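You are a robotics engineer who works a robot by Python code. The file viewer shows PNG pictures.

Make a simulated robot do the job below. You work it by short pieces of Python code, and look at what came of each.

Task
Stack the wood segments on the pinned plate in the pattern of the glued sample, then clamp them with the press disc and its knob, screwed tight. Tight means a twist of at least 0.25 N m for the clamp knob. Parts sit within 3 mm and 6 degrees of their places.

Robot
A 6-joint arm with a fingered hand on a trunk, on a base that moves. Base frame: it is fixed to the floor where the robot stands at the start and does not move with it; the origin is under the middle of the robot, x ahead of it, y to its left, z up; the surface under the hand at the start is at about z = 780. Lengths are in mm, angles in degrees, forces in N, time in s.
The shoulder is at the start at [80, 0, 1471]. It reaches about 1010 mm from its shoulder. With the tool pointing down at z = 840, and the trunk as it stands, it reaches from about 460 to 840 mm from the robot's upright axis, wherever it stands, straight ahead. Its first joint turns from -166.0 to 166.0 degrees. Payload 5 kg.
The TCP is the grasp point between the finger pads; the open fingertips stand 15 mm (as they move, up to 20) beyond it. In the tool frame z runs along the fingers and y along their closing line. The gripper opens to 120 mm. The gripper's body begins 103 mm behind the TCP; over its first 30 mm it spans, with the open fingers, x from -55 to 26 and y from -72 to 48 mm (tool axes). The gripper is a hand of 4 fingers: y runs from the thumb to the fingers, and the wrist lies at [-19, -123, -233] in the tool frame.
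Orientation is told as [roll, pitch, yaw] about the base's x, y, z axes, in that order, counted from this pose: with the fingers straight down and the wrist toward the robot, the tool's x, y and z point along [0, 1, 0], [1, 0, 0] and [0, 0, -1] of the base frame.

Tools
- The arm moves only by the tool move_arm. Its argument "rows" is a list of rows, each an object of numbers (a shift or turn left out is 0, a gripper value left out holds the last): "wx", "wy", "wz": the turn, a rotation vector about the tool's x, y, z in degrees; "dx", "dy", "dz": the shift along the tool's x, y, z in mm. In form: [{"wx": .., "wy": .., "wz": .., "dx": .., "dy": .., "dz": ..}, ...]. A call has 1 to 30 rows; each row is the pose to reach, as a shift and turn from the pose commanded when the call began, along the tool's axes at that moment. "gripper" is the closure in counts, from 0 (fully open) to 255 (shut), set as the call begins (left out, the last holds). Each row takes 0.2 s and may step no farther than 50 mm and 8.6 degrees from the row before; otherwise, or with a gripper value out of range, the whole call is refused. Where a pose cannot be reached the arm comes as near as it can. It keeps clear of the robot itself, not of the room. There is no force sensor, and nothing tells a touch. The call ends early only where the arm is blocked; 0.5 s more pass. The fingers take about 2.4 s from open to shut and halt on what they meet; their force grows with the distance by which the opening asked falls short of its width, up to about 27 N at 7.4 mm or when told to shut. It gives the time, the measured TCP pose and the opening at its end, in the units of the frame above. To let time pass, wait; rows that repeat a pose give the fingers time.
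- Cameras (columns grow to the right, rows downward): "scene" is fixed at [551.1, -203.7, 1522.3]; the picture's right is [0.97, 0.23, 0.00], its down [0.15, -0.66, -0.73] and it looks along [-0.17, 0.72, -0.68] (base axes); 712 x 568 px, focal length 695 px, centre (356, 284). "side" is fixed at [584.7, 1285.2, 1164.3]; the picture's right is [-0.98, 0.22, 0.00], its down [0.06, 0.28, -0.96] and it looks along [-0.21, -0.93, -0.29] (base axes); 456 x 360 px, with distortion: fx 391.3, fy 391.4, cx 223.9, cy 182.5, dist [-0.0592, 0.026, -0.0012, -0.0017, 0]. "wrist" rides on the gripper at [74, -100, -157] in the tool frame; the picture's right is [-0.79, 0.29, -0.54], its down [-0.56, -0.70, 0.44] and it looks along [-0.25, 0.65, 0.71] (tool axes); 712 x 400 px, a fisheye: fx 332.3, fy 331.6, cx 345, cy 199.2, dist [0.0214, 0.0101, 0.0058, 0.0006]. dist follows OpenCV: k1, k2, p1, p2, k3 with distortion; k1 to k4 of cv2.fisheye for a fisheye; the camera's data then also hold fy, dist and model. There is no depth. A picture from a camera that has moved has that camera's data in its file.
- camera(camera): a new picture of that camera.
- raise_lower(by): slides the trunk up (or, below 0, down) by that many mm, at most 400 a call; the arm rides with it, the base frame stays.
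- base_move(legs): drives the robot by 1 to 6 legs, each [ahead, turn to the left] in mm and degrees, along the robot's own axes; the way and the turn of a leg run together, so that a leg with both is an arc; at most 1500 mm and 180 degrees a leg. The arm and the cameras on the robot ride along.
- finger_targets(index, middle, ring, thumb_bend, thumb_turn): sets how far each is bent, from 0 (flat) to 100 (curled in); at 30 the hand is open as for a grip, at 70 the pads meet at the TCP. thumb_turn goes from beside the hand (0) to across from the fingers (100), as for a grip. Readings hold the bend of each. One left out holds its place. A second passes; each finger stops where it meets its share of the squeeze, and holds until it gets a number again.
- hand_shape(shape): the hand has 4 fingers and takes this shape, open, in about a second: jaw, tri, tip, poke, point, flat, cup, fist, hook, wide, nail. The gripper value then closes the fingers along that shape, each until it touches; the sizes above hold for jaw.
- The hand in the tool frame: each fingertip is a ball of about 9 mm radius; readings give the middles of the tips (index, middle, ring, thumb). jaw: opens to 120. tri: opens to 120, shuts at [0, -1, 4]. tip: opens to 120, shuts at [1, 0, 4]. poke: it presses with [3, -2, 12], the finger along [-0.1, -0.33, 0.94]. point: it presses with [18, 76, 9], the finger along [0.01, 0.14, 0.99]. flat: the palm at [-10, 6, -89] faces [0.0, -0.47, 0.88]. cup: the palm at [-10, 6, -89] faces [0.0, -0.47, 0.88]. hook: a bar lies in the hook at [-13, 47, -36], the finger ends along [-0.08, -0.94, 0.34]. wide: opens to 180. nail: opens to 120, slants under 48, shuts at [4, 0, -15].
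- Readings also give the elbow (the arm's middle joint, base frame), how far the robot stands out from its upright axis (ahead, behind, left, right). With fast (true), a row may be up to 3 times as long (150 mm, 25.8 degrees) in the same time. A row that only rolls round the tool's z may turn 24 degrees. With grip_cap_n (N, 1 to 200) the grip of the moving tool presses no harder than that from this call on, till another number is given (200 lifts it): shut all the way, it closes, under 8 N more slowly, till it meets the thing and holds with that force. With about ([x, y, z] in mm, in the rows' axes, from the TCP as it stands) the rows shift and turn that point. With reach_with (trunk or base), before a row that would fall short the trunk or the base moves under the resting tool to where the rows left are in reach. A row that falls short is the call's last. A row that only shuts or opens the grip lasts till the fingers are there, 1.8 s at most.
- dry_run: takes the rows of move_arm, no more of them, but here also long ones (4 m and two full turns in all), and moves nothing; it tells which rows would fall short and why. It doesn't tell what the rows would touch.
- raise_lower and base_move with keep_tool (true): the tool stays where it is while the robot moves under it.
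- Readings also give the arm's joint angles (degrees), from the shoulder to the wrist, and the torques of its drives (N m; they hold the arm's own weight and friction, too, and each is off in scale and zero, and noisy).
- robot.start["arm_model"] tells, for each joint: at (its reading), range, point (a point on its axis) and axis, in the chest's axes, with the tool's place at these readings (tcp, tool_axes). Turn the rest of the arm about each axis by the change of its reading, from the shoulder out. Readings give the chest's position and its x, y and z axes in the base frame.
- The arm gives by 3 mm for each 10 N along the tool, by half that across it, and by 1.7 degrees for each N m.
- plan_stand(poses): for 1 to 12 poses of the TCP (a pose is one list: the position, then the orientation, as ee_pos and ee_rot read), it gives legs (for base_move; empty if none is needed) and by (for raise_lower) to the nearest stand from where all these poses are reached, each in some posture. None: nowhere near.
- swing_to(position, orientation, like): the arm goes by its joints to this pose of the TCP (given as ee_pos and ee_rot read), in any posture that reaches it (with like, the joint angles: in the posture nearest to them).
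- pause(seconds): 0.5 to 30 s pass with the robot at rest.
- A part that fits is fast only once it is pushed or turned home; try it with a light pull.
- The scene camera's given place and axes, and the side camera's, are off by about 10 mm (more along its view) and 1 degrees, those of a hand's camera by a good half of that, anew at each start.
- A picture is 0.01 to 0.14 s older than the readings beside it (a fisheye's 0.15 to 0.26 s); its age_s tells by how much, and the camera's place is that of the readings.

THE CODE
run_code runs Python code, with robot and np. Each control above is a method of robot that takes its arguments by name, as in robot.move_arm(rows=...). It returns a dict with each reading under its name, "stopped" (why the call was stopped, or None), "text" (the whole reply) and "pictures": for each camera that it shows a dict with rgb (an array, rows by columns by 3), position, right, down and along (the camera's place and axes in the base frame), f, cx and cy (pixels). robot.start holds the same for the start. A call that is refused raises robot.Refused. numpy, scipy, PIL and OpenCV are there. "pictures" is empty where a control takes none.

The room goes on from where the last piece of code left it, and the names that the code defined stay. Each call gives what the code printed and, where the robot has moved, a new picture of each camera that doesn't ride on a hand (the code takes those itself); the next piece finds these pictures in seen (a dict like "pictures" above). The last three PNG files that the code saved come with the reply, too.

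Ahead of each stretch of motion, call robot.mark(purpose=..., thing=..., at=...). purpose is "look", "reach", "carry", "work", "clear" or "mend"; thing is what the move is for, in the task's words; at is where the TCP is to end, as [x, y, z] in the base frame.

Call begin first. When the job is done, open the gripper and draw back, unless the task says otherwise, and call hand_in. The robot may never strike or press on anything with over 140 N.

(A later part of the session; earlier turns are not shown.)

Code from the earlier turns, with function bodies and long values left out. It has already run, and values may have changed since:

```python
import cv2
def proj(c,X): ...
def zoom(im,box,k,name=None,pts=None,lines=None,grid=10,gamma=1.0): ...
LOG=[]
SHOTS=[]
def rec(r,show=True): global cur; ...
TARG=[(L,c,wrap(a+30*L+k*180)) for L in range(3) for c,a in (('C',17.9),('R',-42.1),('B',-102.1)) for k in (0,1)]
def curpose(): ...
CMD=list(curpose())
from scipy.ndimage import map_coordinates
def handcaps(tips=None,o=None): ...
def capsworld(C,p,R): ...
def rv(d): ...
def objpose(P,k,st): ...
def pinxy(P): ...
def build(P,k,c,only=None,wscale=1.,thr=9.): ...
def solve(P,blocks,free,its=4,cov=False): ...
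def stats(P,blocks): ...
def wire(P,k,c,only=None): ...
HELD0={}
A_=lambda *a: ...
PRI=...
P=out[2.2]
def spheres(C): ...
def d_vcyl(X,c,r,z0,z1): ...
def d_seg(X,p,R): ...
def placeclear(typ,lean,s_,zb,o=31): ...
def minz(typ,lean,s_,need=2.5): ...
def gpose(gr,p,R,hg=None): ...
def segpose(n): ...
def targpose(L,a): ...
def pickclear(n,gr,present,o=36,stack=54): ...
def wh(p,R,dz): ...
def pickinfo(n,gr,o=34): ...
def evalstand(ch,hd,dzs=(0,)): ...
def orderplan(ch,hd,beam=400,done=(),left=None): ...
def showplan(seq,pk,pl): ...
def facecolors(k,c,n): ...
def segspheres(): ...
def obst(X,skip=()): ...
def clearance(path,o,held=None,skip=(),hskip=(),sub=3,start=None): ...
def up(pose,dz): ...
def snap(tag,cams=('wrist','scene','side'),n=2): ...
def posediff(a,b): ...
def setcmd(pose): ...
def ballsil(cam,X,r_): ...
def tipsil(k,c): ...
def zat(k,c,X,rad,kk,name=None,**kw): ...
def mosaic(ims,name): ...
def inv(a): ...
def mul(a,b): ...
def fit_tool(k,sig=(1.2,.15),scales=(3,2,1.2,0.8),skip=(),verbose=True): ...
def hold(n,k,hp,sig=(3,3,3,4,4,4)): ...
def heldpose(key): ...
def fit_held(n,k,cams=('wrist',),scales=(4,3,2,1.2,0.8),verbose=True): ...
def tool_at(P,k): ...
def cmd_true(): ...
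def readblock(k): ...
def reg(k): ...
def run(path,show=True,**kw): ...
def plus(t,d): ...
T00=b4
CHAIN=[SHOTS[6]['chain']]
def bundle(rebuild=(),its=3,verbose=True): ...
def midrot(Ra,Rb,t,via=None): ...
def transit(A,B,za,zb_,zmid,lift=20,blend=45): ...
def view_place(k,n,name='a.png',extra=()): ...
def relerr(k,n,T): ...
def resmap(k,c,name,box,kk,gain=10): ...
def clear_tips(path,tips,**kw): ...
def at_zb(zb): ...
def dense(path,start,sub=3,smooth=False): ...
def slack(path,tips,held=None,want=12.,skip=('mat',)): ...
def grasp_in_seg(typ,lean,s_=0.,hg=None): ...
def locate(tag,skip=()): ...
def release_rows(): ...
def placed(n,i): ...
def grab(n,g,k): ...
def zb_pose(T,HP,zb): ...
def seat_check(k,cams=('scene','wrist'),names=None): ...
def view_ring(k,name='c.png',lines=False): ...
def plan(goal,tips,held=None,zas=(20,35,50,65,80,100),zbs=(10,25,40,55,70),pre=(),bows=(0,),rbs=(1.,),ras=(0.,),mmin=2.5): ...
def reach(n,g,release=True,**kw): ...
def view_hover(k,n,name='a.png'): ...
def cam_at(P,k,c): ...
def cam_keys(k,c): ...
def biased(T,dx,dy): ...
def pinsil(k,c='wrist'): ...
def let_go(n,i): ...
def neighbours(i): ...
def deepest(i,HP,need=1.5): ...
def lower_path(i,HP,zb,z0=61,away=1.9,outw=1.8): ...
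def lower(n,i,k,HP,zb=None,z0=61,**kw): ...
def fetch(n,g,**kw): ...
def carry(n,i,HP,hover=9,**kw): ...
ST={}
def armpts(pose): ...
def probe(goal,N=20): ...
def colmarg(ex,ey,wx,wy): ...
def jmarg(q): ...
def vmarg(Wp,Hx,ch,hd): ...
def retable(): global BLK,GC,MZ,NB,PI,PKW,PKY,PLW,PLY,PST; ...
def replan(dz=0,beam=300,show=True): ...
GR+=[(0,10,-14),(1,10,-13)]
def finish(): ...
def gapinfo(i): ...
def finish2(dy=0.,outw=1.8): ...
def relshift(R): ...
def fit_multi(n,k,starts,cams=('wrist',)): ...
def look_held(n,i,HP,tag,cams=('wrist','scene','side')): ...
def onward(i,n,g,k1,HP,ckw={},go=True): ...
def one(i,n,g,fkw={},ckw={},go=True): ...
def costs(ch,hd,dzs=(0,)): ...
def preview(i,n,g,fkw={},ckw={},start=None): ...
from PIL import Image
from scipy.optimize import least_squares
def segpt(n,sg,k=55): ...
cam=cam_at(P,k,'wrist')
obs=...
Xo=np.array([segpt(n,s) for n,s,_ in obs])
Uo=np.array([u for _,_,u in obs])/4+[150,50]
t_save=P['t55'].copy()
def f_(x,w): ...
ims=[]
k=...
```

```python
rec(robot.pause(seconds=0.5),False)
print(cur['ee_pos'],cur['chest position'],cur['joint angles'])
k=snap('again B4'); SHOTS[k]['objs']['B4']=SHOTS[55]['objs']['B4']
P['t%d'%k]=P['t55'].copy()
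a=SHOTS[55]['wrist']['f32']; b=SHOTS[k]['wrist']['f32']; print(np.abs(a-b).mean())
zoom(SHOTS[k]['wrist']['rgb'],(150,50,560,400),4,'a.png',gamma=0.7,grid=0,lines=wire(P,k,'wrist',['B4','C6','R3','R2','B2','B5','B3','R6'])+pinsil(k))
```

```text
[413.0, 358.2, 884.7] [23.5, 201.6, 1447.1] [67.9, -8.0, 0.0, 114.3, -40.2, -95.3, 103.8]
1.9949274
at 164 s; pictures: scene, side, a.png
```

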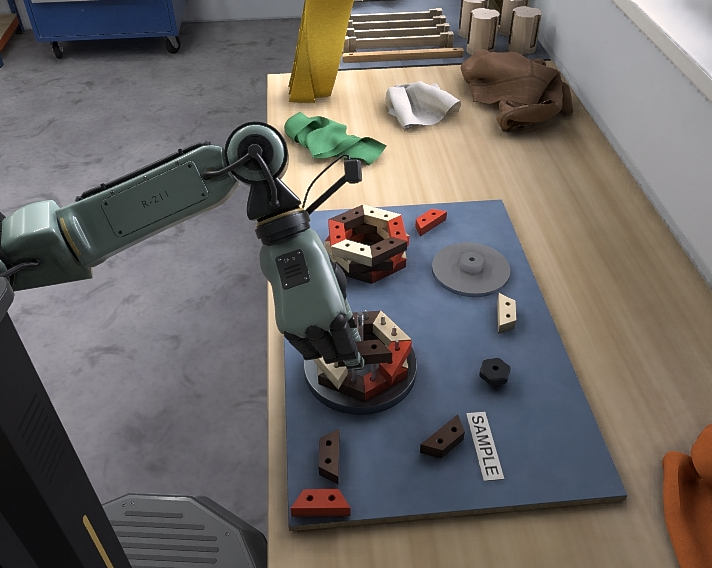

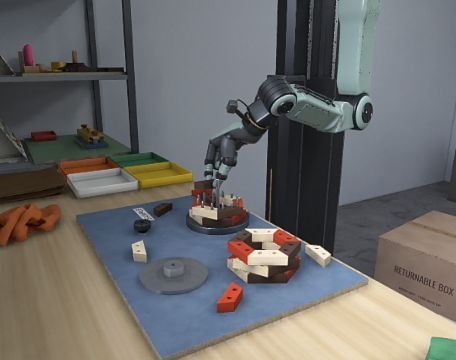

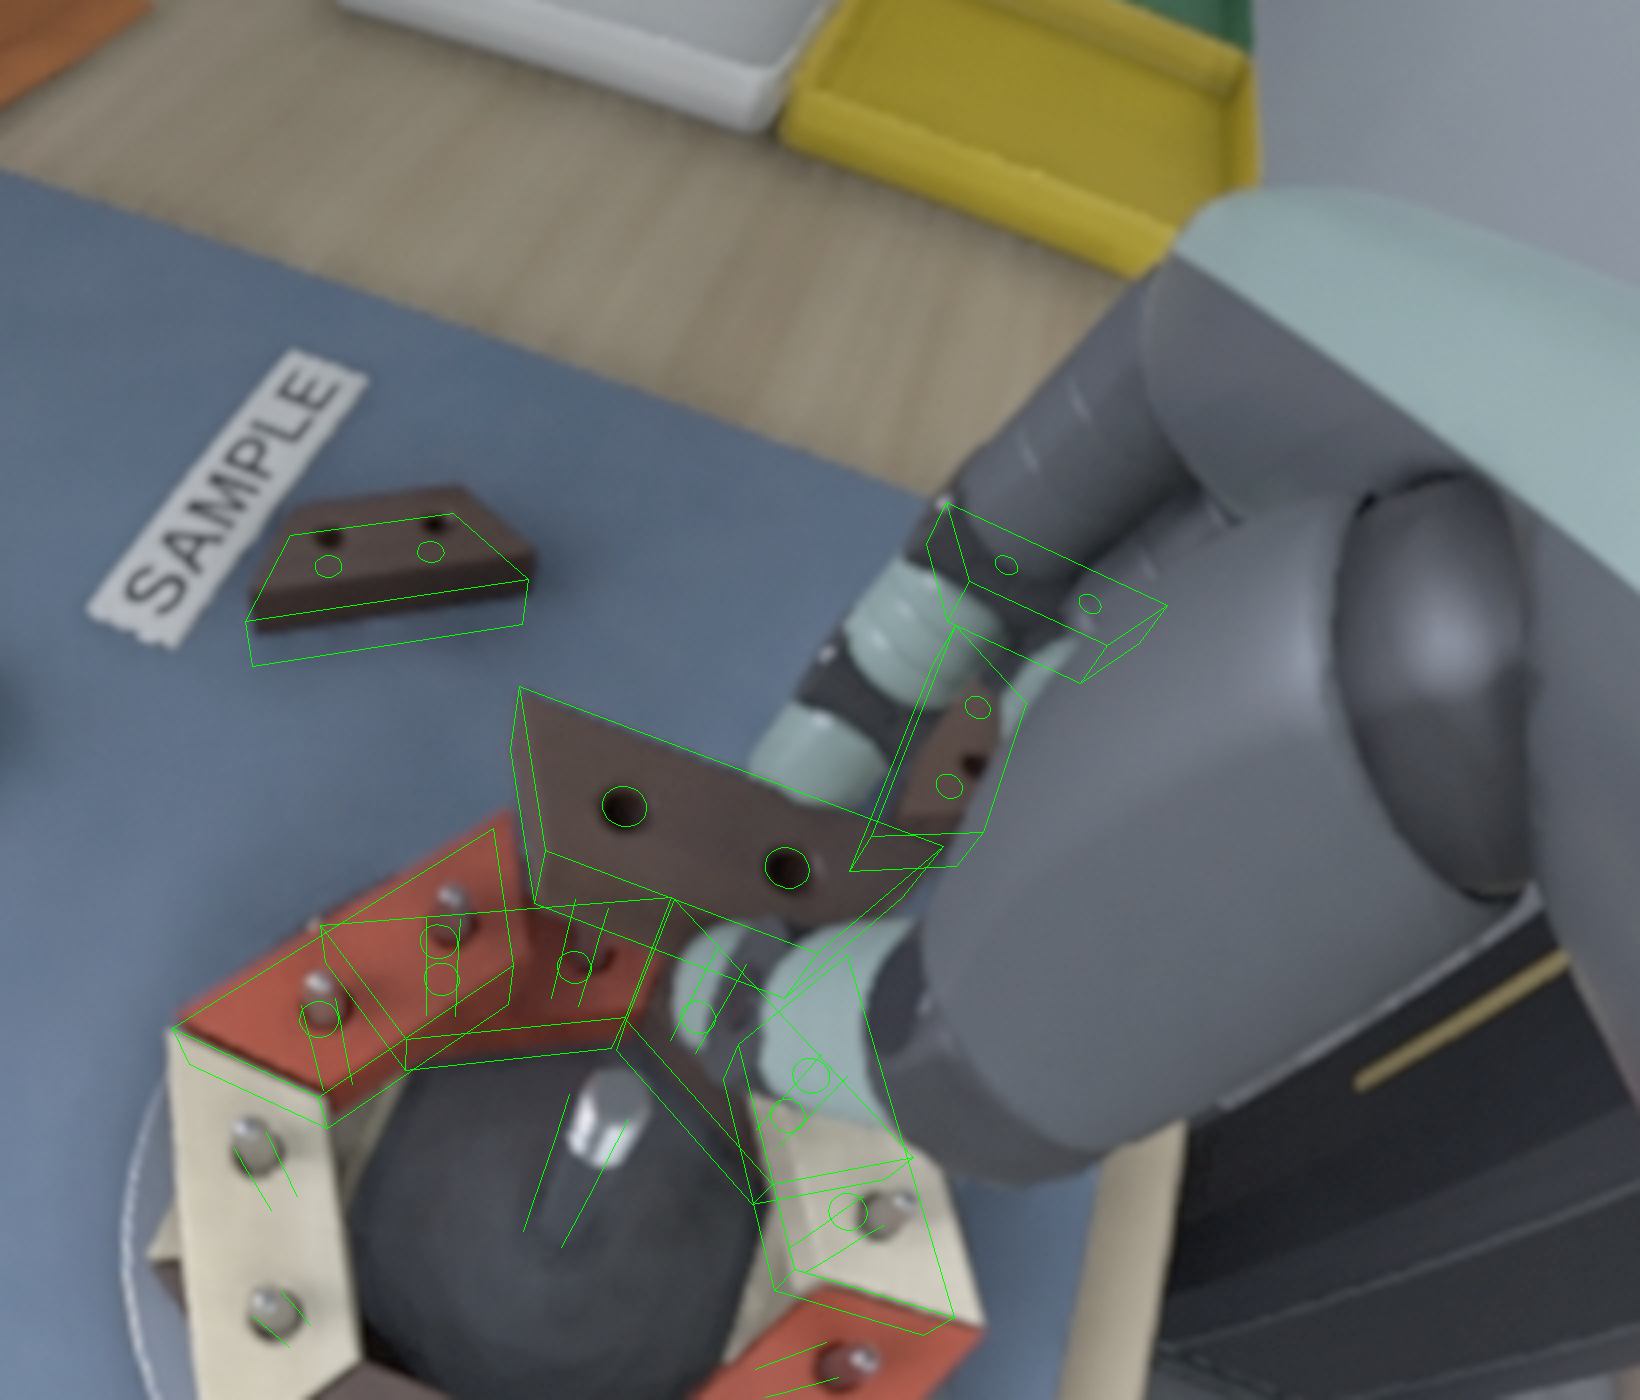

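```python
P['pC6'][:]=0; P['pR3'][:]=0
def refit(k,t0,free=(),ring=True,sig=(20,20,20,1,1,1),scales=(2.5,1.6,1.0,0.8)):
    key='t%d'%k; P[key]=np.array(t0,float); PRI[key]=(0,A_(*sig))
    only=[n for n,(kind,st) in SHOTS[k]['objs'].items() if st[0] in ('mat','smp','plate')+(('ring',) if ring else ())]
    for ws in scales:
        B=build(P,k,'wrist',only=only,wscale=ws,thr=6); sd=solve(P,B,[key]+list(free),3)
    print(k,P[key].round(2),'sd',sd[key].round(2),stats(P,B)); return B
B=refit(56,[1.2,-.8,-15,0,0,0]); zoom(SHOTS[56]['wrist']['rgb'],(0,0,712,400),2,'a.png',gamma=0.7,grid=0,lines=wire(P,56,'wrist',['C4','disc','plate','C6','R3','R2','C5','B5','B3','R4']))
for k,z in ((54,-6),(53,-4),(52,1),(51,0)):
    sv=P['t%d'%k].copy(); t0=sv.copy(); t0[2]=z; refit(k,t0); P['t%d'%k]=sv
# palm edge positions
def edgepos(k,p0,p1):
    im=SHOTS[k]['wrist']['f32']; t=np.linspace(0,1,200); pts=np.array(p0)+t[:,None]*(np.array(p1)-p0)
    v=np.stack([map_coordinates(im[...,c],[pts[:,1],pts[:,0]],order=1) for c in range(3)],1); s=(v[:,1]-v[:,0])/(v.sum(1)+1)
    g=np.abs(np.gradient(np.convolve(s,np.ones(9)/9,'same')))[10:-10]; w=np.clip(g-0.5*g.max(),0,None); return (w*t[10:-10]).sum()/w.sum()*np.linalg.norm(np.array(p1)-p0)
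for k in (46,47,49,51,52,53,54,55,56): print(k,[round(edgepos(k,a,b),2) for a,b in (((470,145),(480,125)),((540,205),(555,185)),((630,285),(648,268)))])
```

```text
56 [  0.53  -0.68 -15.59   0.01   0.18   0.01] sd [0.06 0.06 0.15 0.05 0.05 0.03] {(56, 'wrist'): (691, 0.32)}
54 [-1.15  0.76 -3.7  -0.04  0.25  0.05] sd [0.08 0.05 0.15 0.07 0.06 0.05] {(54, 'wrist'): (652, 0.33)}
53 [-1.28 -0.53 -4.44  0.08  0.03 -0.06] sd [0.05 0.06 0.08 0.03 0.04 0.03] {(53, 'wrist'): (854, 0.36)}
52 [-1.41 -0.86  0.99 -0.01  0.16 -0.06] sd [0.05 0.06 0.08 0.03 0.04 0.03] {(52, 'wrist'): (844, 0.35)}
51 [-1.51  1.01 -0.43  0.15 -0.09 -0.04] sd [0.06 0.07 0.09 0.03 0.04 0.03] {(51, 'wrist'): (1022, 0.31)}
46 [np.float64(10.56), np.float64(15.81), np.float64(14.18)]
47 [np.float64(10.81), np.float64(16.78), np.float64(14.52)]
49 [np.float64(10.65), np.float64(16.3), np.float64(15.08)]
51 [np.float64(11.35), np.float64(16.51), np.float64(14.5)]
52 [np.float64(10.97), np.float64(16.83), np.float64(14.49)]
53 [np.float64(10.71), np.float64(14.97), np.float64(14.24)]
54 [np.float64(11.0), np.float64(16.04), np.float64(15.34)]
55 [np.float64(10.63), np.float64(16.48), np.float64(15.91)]
56 [np.float64(10.42), np.float64(16.25), np.float64(16.16)]
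at 164 s; pictures: a.png
```

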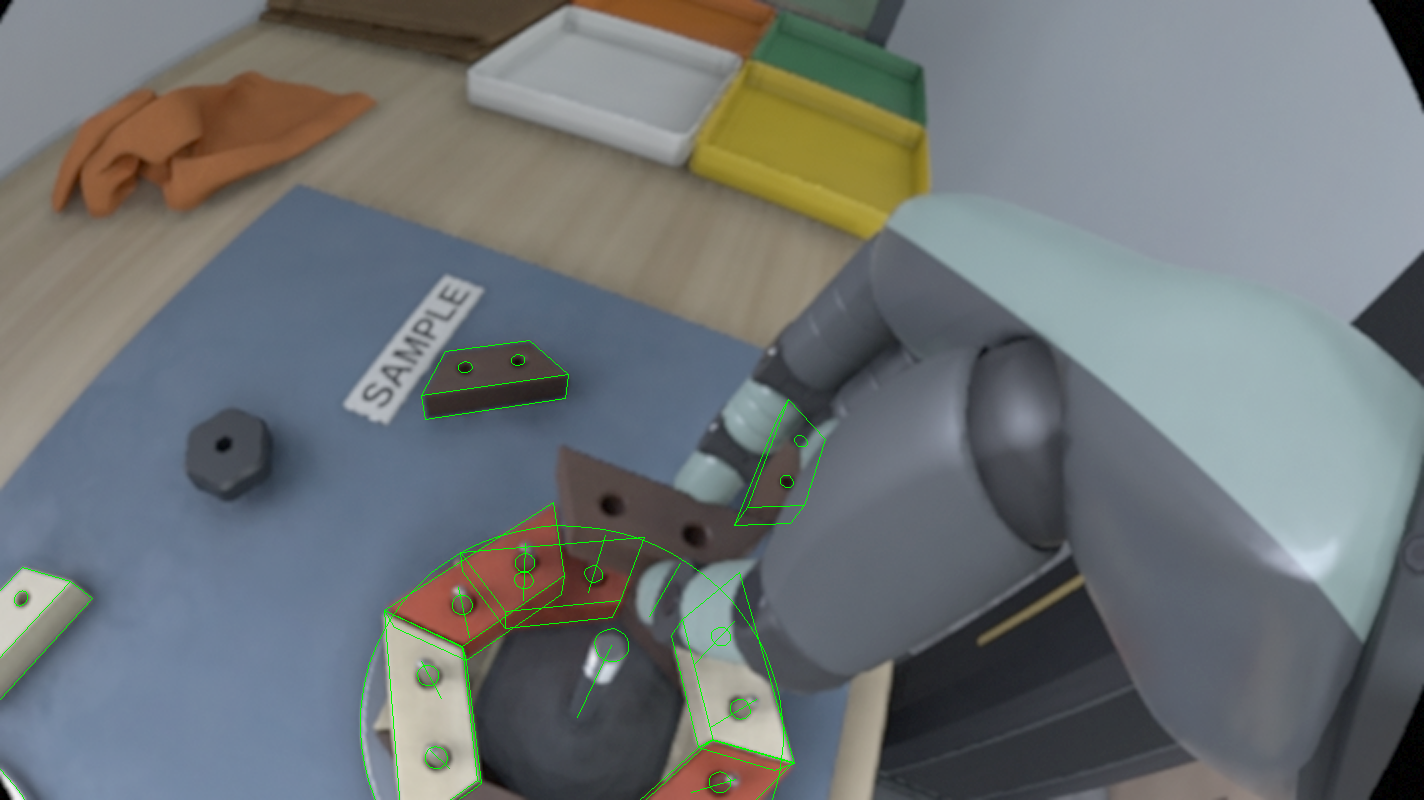

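```python
k=56; T=targpose(1,TARG[10][2])
B=refit(56,P['t56'],ring=False,sig=(2,2,20,.15,.15,.15))
HPw=heldpose('h55'); key=hold('B4',56,HPw,sig=(2,2,3,3,3,3))
B=fit_multi('B4',56,[np.zeros(6),A_(0,0,-2,0,0,0),A_(0,0,2,0,0,0),A_(0,0,-4,0,0,0)]); print('wrist only',relerr(56,'B4',T)); HPw=heldpose(key)
G=gpose(GR[1],*T); print('in hand vs nominal',mul(inv(mul(inv(G),T)),HPw)[0])
tw=P['t56'].copy()
# fixed cameras alone
P['t56'][2]=-1.5; print('wrist with read height',relerr(56,'B4',T))
sv=P[key].copy(); PRI[key]=(sv.copy(),A_(5,5,5,.5,.5,.5))
for ws in (2,1.2,.8):
    B=sum([build(P,56,c,only=['B4'],wscale=ws,thr=4) for c in ('scene','side')],[]); sd=solve(P,B,[key],4)
print('fixed cams',relerr(56,'B4',T),sd[key],stats(P,B))
ims=[zat(k,'scene',tool_at(P,k)[0],40,9,gamma=0.65,grid=0,lines=wire(P,k,'scene',['B4'])),zat(k,'side',tool_at(P,k)[0],24,15,gamma=0.65,grid=0,lines=wire(P,k,'side',['B4']))]
mosaic(ims,'a.png'); P[key]=sv; P['t56']=tw
for kk in (50,52,54): 
    for n in ('C6','R3'):
        if SHOTS[kk]['objs'].get(n,('',('x',)))[1][0]=='ring' and not (n=='C6' and kk==54) and not (n=='R3' and kk==52): seat_check(kk,cams=('scene',),names=[n])
gapinfo(10)
```

```text
56 [  0.73  -0.52 -15.93  -0.06   0.13   0.02] sd [0.21 0.21 0.37 0.07 0.09 0.05] {(56, 'wrist'): (317, 0.22)}
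held [-0.84 -0.16  1.89 -0.28 -2.13 -0.1 ] sd [0.51 0.19 0.79 0.82 1.27 0.51] {(56, 'wrist'): (118, 0.27)}
wrist only (array([ 1.24,  1.14, 33.47]), array([ 0.19, -2.45, -0.06]))
in hand vs nominal [-0.04  0.57  6.19]
wrist with read height (array([ 1.24,  1.14, 47.9 ]), array([ 0.19, -2.45, -0.06]))
fixed cams (array([-1.4 , -0.35, 41.42]), array([ 0.25, -2.19, -0.11])) [0.49 0.29 0.48 0.46 0.47 0.46] {(56, 'scene'): (51, 0.36), (56, 'side'): (21, 0.5)}
  seat C6 [-0.2   0.23 -0.3  -0.15 -0.87 -0.09] sd z 0.8 {(50, 'scene'): (81, 0.11)}
  seat C6 [-0.17  0.22 -0.33 -0.16 -0.97 -0.06] sd z 0.8 {(52, 'scene'): (81, 0.12)}
  seat R3 [ 0.43  0.13  0.39  1.68  0.8  -0.87] sd z 0.9 {(54, 'scene'): (71, 0.16)}
  gap to C6 side -1.0 [-0.12 -0.13]
  gap to R3 side 1.0 [-0.09  0.34]
at 164 s; pictures: a.png
```

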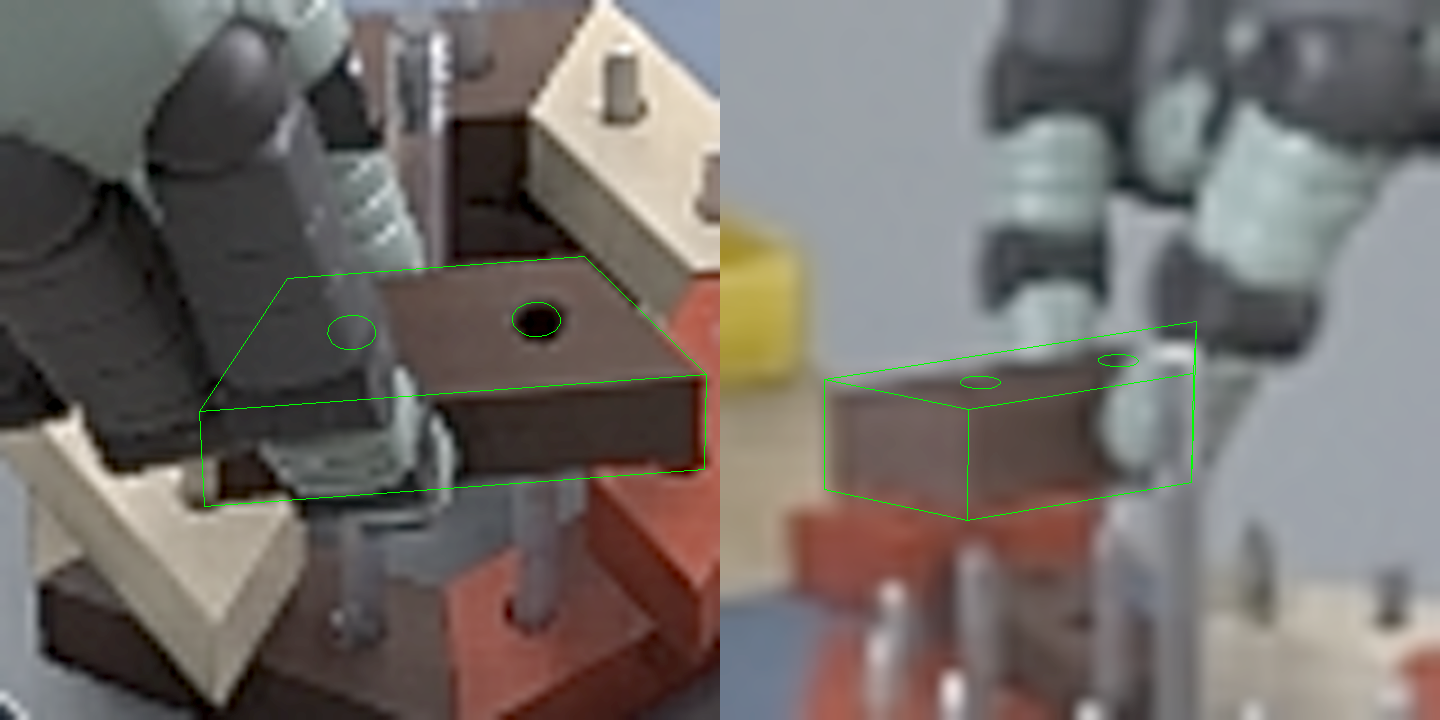

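```python
def both(tag,n='B4',i=10,HP=None,z0=None):
    T=targpose(TARG[i][0],TARG[i][2]); k=snap(tag); best=[]
    for z in ((0,-5,-10,-15) if z0 is None else z0):
        key='t%d'%k; P[key]=A_(0,-0.5,z,0,0,0); PRI[key]=(0,A_(2,2,20,.15,.15,.15)); only=[m for m,(kind,st) in SHOTS[k]['objs'].items() if st[0] in ('mat','smp','plate','ring') and m!=n]
        for ws in (2.5,1.6,1.,.8):
            B=build(P,k,'wrist',only=only,wscale=ws,thr=6); solve(P,B,[key],3)
        r_=np.concatenate([b['f'](P)*b['SG'] for b in B]); best.append((float(np.exp(-(r_/0.4)**2).sum()),P[key].copy()))
    best.sort(key=lambda x:-x[0]); P[key]=best[0][1]; print('k',k,'tool vs chain',P[key].round(2),[(round(b[0]),round(b[1][2],1)) for b in best],'reading',posediff(curpose(),cmd_true())[0])
    hk=hold(n,k,HP,sig=(2,2,3,3,3,3)); fit_multi(n,k,[np.zeros(6),A_(0,0,-3,0,0,0),A_(0,0,-6,0,0,0),A_(0,0,2,0,0,0)]); print(' wrist only',relerr(k,n,T)); HPw=heldpose(hk)
    G=gpose(GR[ST['g']],*T); print(' in hand vs nominal',mul(inv(mul(inv(G),T)),HPw)[0])
    return k,HPw
rec(robot.pause(seconds=0.7),False); print(cur['time_s'],cur['ee_pos'],cur['chest position'],cur['joint torques'],cur['fingertips'])
k,HPw=both('again2',HP=HPw)
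for c in ('scene','side','wrist'): print(c,SHOTS[k][c]['age_s'],np.abs(SHOTS[k][c]['f32']-SHOTS[56][c]['f32']).max(2).__gt__(25).sum())
```

```text
164.5 [413.0, 358.2, 884.7] [23.5, 201.6, 1447.1] [-1.49, 3.55, 1.54, 8.43, -1.27, 0.53, 0.3] [[2.8, 16.6, 5.3], [-10.7, -2.5, -68.6], [-33.3, -5.4, -77.5], [0.4, -21.2, 3.4]]
k 57 tool vs chain [  0.77  -0.87 -15.31   0.05   0.3    0.01] [(382, np.float64(-15.3)), (382, np.float64(-15.3)), (141, np.float64(-10.2)), (78, np.float64(-0.6))] reading [-0.64  0.31 -1.48]
held [-0.17 -0.05  0.41 -0.1  -0.45 -0.03] sd [0.51 0.2  0.83 0.87 1.33 0.52] {(57, 'wrist'): (120, 0.28)}
 wrist only (array([ 1.37,  0.99, 34.49]), array([-0.04, -2.74, -0.1 ]))
 in hand vs nominal [-0.25  0.52  6.59]
scene 0.09 135
side 0.085 9
wrist 0.183 5
at 164 s; pictures: scene, side
```

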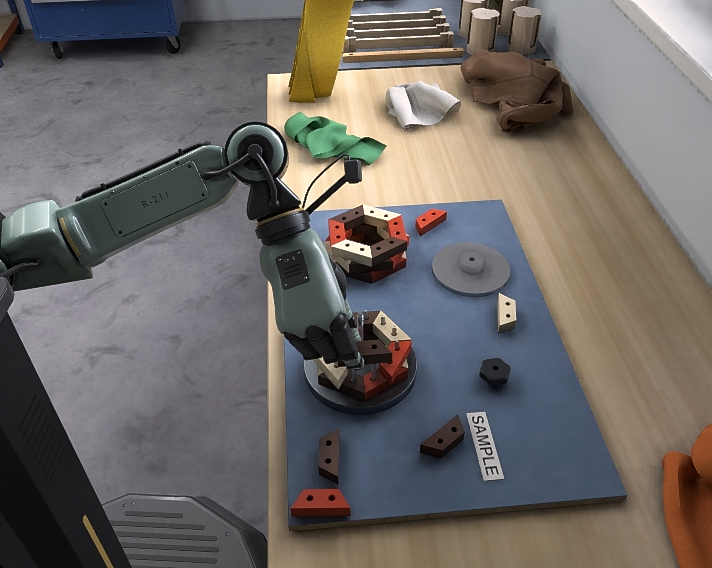

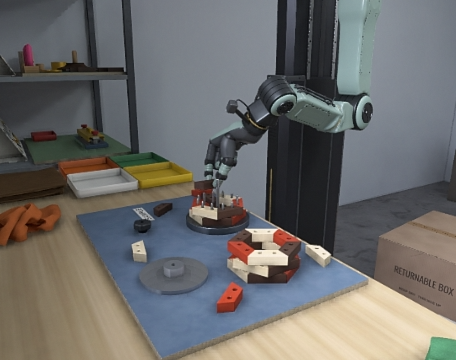

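```python
out=[]
for k in (46,47,51,52,54,57):
    im=(255*(SHOTS[k]['wrist']['f32']/255.)**0.65).clip(0,255).astype(np.uint8)
    c=cv2.resize(im[160:360,270:430],None,fx=3.5,fy=3.5,interpolation=cv2.INTER_CUBIC).copy()
    for x in range(0,560,70): c[:,x]=(0,255,0)
    for x in range(0,700,70): c[x,:]=(0,255,0)
    out.append(c)
Image.fromarray(np.vstack([np.hstack(out[:3]),np.hstack(out[3:])])).save('a.png')
avg=lambda c:np.mean([SHOTS[k][c]['f32'] for k in (55,56,57)],0)
a=(255*(avg('side')/255.)**0.7).clip(0,255).astype(np.uint8); b=(255*(SHOTS[53]['side']['f32']/255.)**0.7).clip(0,255).astype(np.uint8); b2=(255*(SHOTS[50]['side']['f32']/255.)**0.7).clip(0,255).astype(np.uint8)
Image.fromarray(np.hstack([cv2.resize(x[165:225,180:240],None,fx=12,fy=12,interpolation=cv2.INTER_LANCZOS4) for x in (a,b2)])).save('b.png')
```

```text
at 164 s; pictures: a.png, b.png
```

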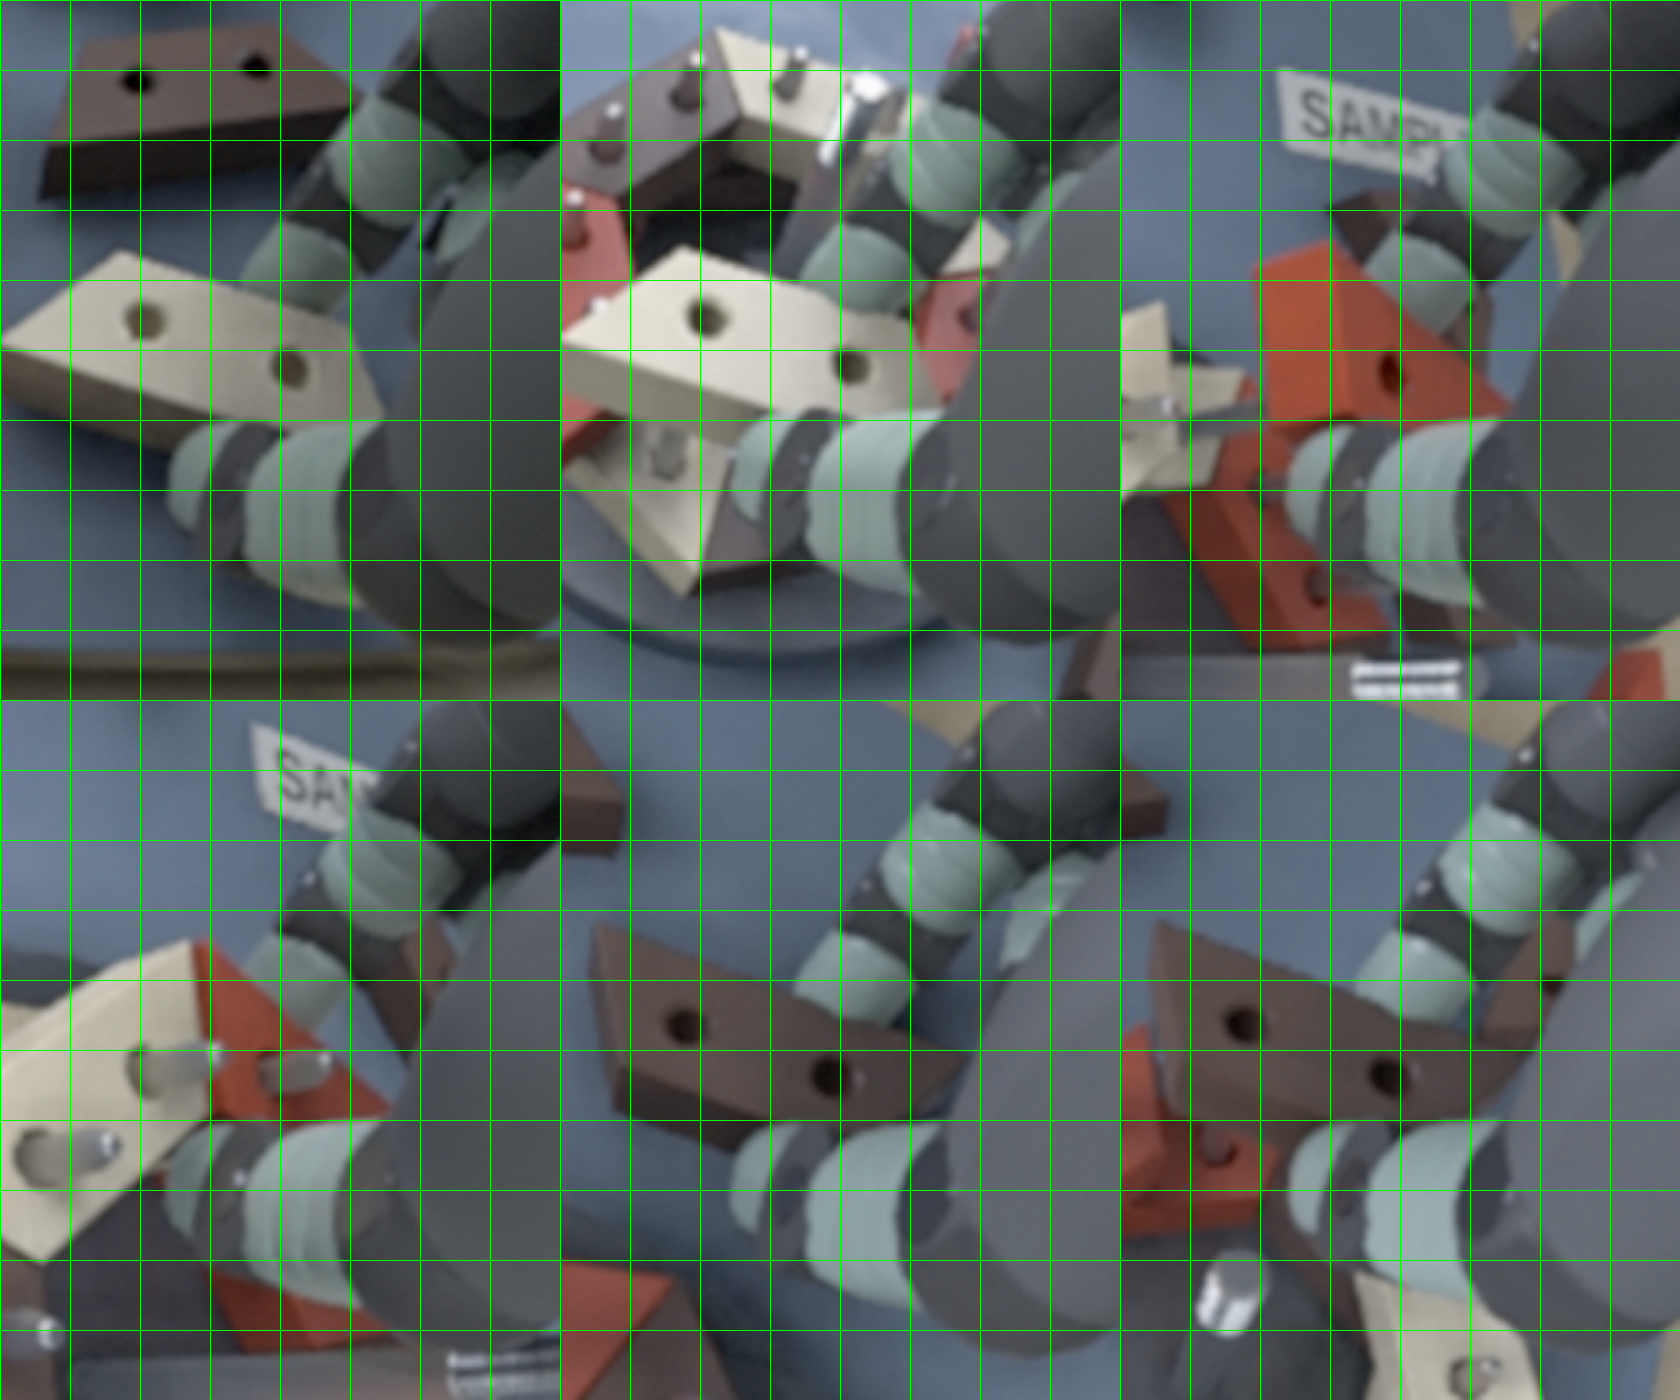

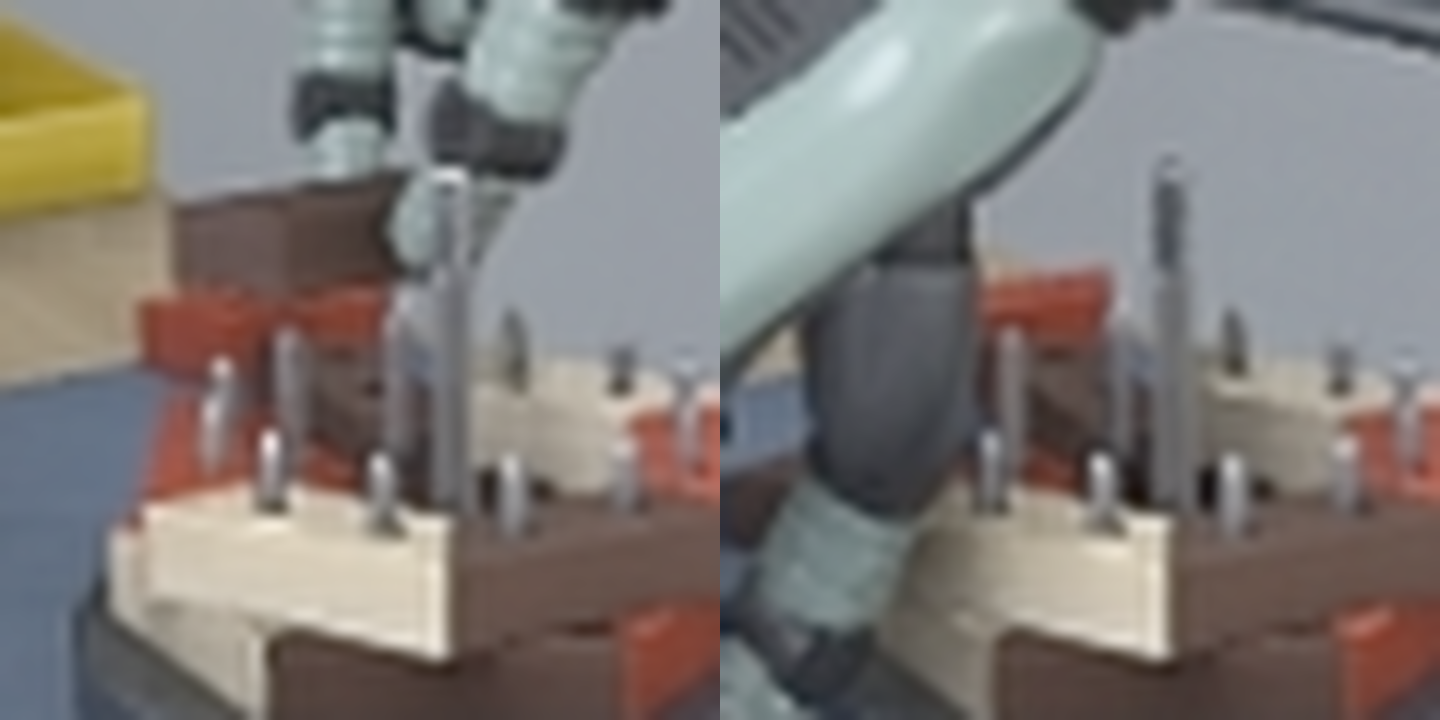

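```python
for k in range(44,58):
    R=SHOTS[k]['chain'][1]; print(k,np.linalg.svd(R)[1]-1, (np.linalg.svd(SHOTS[k]['cmd'][1])[1]-1))
np.set_printoptions(suppress=False,precision=4)
for k in range(44,58):
    R=SHOTS[k]['chain'][1]; print(k,np.linalg.svd(R)[1]-1)
print(np.linalg.svd(CMD[1])[1]-1,np.linalg.svd(CHAIN[0][1])[1]-1)
np.set_printoptions(suppress=True,precision=2)
```

```text
44 [0. 0. 0.] [0. 0. 0.]
45 [0. 0. 0.] [0. 0. 0.]
46 [0. 0. 0.] [ 0.  0. -0.]
47 [0. 0. 0.] [0. 0. 0.]
48 [0. 0. 0.] [0. 0. 0.]
49 [0. 0. 0.] [0. 0. 0.]
50 [0. 0. 0.] [0. 0. 0.]
51 [0. 0. 0.] [0. 0. 0.]
52 [0.01 0.   0.  ] [0. 0. 0.]
53 [0.01 0.   0.  ] [0. 0. 0.]
54 [0.02 0.01 0.01] [ 0.  0. -0.]
55 [0.04 0.01 0.01] [ 0.  0. -0.]
56 [0.04 0.01 0.01] [ 0.  0. -0.]
57 [0.04 0.01 0.01] [ 0.  0. -0.]
44 [3.7202e-05 1.0314e-05 9.5906e-06]
45 [5.1656e-05 1.4596e-05 1.3696e-05]
46 [1.0331e-04 2.9193e-05 2.7393e-05]
47 [2.0664e-04 5.8387e-05 5.4787e-05]
48 [0.0005 0.0001 0.0001]
49 [0.0007 0.0002 0.0002]
50 [0.0014 0.0004 0.0004]
51 [0.0029 0.0008 0.0008]
52 [0.0072 0.002  0.0019]
53 [0.0101 0.0029 0.0027]
54 [0.0204 0.0057 0.0055]
55 [0.0412 0.0115 0.0109]
56 [0.0412 0.0115 0.0109]
57 [0.0412 0.0115 0.0109]
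[ 2.2204e-16  0.0000e+00 -2.2204e-16] [0.0412 0.0115 0.0109]
at 164 s; pictures: none, as the robot has not moved
```

```python
def ortho(R):
    u,_,vt=np.linalg.svd(R); return u@vt
def mul(a,b): return (a[0]+a[1]@b[0],ortho(a[1]@b[1]))
def setcmd(pose): CMD[0],CMD[1]=np.array(pose[0],float),ortho(pose[1])
for S in SHOTS:
    if 'chain' in S: S['chain']=(S['chain'][0],ortho(S['chain'][1]))
CHAIN[0]=(CHAIN[0][0],ortho(CHAIN[0][1]))
for k_ in HELD0: HELD0[k_]=(HELD0[k_][0],ortho(HELD0[k_][1]))
for kk in (50,51,52,53,54,55,56,57):
    refit(kk,A_(-1,0,-1,0,0,0),ring=False,sig=(2,2,2,.15,.15,.15))
    S=SHOTS[kk]; print('    reading-chain',(np.array(S['r']['ee_pos'])-(tool_at(P,kk)[0]-P['t%d'%kk][:3])).round(1))
k=57; T=targpose(1,TARG[10][2]); G=gpose(GR[1],*T); HPn=mul(inv(G),T)
key=hold('B4',k,HPn,sig=(2,2,1.5,3,3,3))
B=fit_multi('B4',k,[np.zeros(6),A_(-1.5,0,0,0,0,0),A_(1.5,0,0,0,0,0),A_(0,0,0,0,0,2),A_(0,0,0,0,0,-2)]); print('wrist only',relerr(k,'B4',T))
B=fit_held('B4',k,cams=('wrist','scene','side'),scales=(1.0,0.8)); print('all',relerr(k,'B4',T))
HP=heldpose(key); ST.update(k=k,HP=HP)
seat_check(k,names=['C6','R3']); gapinfo(10)
mosaic([zat(k,'wrist',tool_at(P,k)[0],110,4,gamma=0.7,grid=0,lines=wire(P,k,'wrist',['B4','C6','R3'])+pinsil(k)),zat(k,'scene',tool_at(P,k)[0],48,9,gamma=0.65,grid=0,lines=wire(P,k,'scene',['B4']))],'a.png')
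```

```text
50 [-0.32 -0.17  0.36 -0.04  0.    0.21] sd [0.08 0.12 0.09 0.05 0.05 0.05] {(50, 'wrist'): (442, 0.18)}
    reading-chain [-0.5  1.   0.2]
51 [-1.47  1.16  0.32  0.13 -0.07 -0.04] sd [0.09 0.1  0.12 0.04 0.05 0.03] {(51, 'wrist'): (569, 0.19)}
    reading-chain [-0.9  2.2  0.1]
52 [-1.54 -0.56  2.59 -0.05  0.09 -0.03] sd [0.07 0.07 0.11 0.03 0.05 0.04] {(52, 'wrist'): (469, 0.2)}
    reading-chain [ 0.   0.3 -0.2]
53 [-1.29 -0.15 -2.11  0.05  0.01 -0.  ] sd [0.08 0.07 0.11 0.03 0.05 0.04] {(53, 'wrist'): (451, 0.21)}
    reading-chain [-0.6  0.4 -1.2]
54 [-1.27  0.75  0.74 -0.05 -0.08  0.02] sd [0.18 0.17 0.29 0.1  0.09 0.09] {(54, 'wrist'): (268, 0.22)}
    reading-chain [-1.4  1.3  0.8]
55 [-1.23  0.3  -1.57 -0.02  0.01  0.02] sd [0.19 0.22 0.34 0.07 0.09 0.05] {(55, 'wrist'): (311, 0.17)}
    reading-chain [-0.6  0.3 -1.5]
56 [-1.22  0.38 -1.66 -0.02  0.01  0.02] sd [0.19 0.21 0.34 0.07 0.09 0.05] {(56, 'wrist'): (316, 0.16)}
    reading-chain [-0.6  0.3 -1.5]
57 [-1.26  0.32 -1.63 -0.02  0.02  0.02] sd [0.2  0.22 0.35 0.07 0.09 0.05] {(57, 'wrist'): (302, 0.15)}
    reading-chain [-0.6  0.3 -1.5]
held [-1.66  1.27 -0.27  0.37 -2.01 -0.22] sd [0.81 0.3  1.12 1.29 1.78 0.84] {(57, 'wrist'): (104, 0.25)}
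wrist only (array([-2.05,  0.08, 41.81]), array([1.02, 0.36, 0.72]))
held [-1.76  1.43 -0.05 -0.51 -2.26 -0.76] sd [0.23 0.17 0.16 0.59 1.03 0.39] {(57, 'wrist'): (127, 0.35), (57, 'scene'): (58, 0.16), (57, 'side'): (8, 0.15)}
all (array([-2.15,  0.24, 42.04]), array([0.13, 0.1 , 0.19]))
  seat C6 [-0.05  0.52  0.25 -0.68 -0.88 -0.57] sd z 0.5 {(57, 'scene'): (25, 0.06), (57, 'wrist'): (60, 0.1)}
  seat R3 [ 0.33  0.   -0.28  0.86  0.79 -0.63] sd z 0.2 {(57, 'scene'): (62, 0.17), (57, 'wrist'): (125, 0.16)}
  gap to C6 side -1.0 [-0.19 -0.45]
  gap to R3 side 1.0 [0.07 0.39]
at 164 s; pictures: a.png
```

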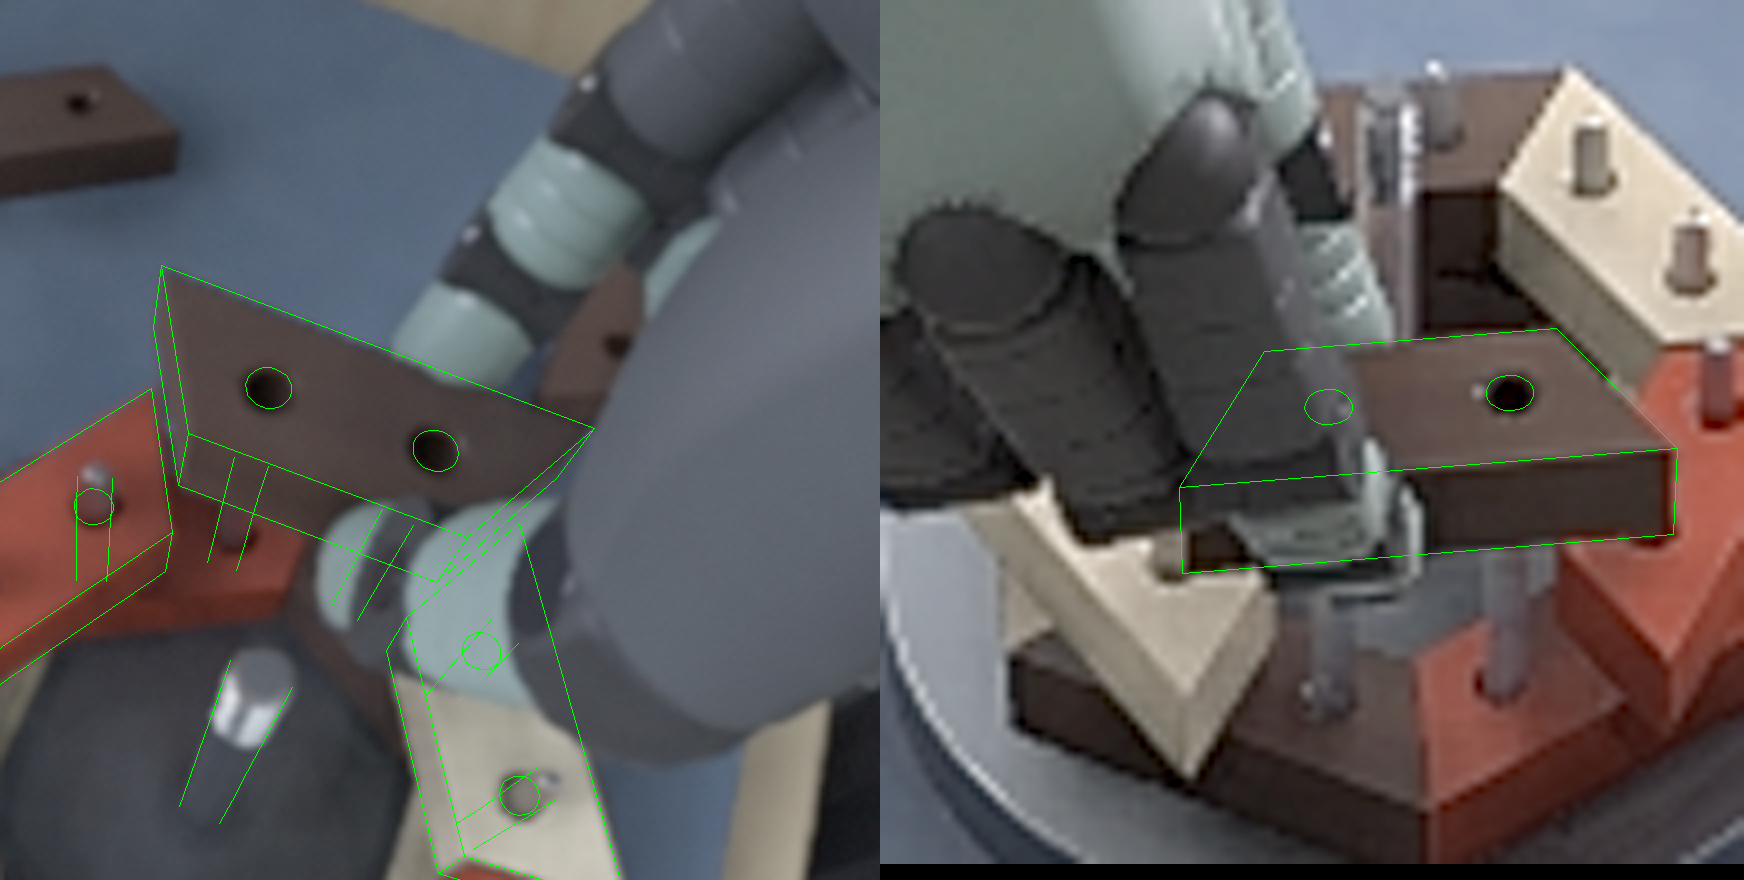

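```python
def rebase(d):
    R0=rv(P['T0'][3:])@T00[1]; CHAIN[0]=(CHAIN[0][0]+R0.T@np.array(d,float),CHAIN[0][1])
rebase([-0.6,0.2,-1.5])
PRI['t57']=(0,A_(1.5,1.5,2,.15,.15,.15))
finish2(dy=0.25,outw=1.8)
```

```text
lower [57. 53. 49. 45. 40. 35. 30. 22. 18.] [('C6', (0.7, 0)), ('B2', (2.5, 0)), ('C6', (3.4, 0))]
t 166.3 at [413.5 354.9 854.5] read err [ 1.32  0.34 -0.45] [ 0.1  -0.1   0.28] open 18.5 tips [2.8, 16.6, 5.3] [0.4, -21.2, 3.4] rows 7
  down B4 k 58 tool-cmd [-0.29  0.23  1.92] [ 0.07 -0.2   0.24] sd [0.19 0.15 0.29] fit (281, 0.17)
held [-0.11  0.66  0.13  0.66 -0.4  -0.85] sd [0.51 0.21 0.69 1.04 1.95 0.66] {(58, 'wrist'): (106, 0.29)}
  segment vs its place [ 0.98  0.74 14.11] [ 0.88 -0.39 -0.61]
  lag -0.4 slip [-0.1  0.7  0.1] tilt 0.7 ok True
t 167.1 at [413.2 355.9 842.5] read err [0.84 1.04 0.25] [ 0.12 -0.2   0.28] open 18.4 tips [2.8, 16.6, 5.3] [1.6, -20.4, 3.9] rows 2
  down B4 k 59 tool-cmd [0.27 0.21 1.28] [ 0.05 -0.18  0.16] sd [0.15 0.13 0.25] fit (273, 0.14)
held [-0.22  0.06  1.27 -0.64 -3.59 -0.83] sd [0.62 0.42 0.68 1.87 1.91 1.11] {(59, 'wrist'): (99, 0.23)}
  segment vs its place [0.02 0.67 2.6 ] [-0.45 -3.6  -0.67]
  lag 0.3 slip [-0.2  0.1  1.3] tilt 3.6 ok False
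at 167 s; pictures: scene, side, a.png, c.png
```

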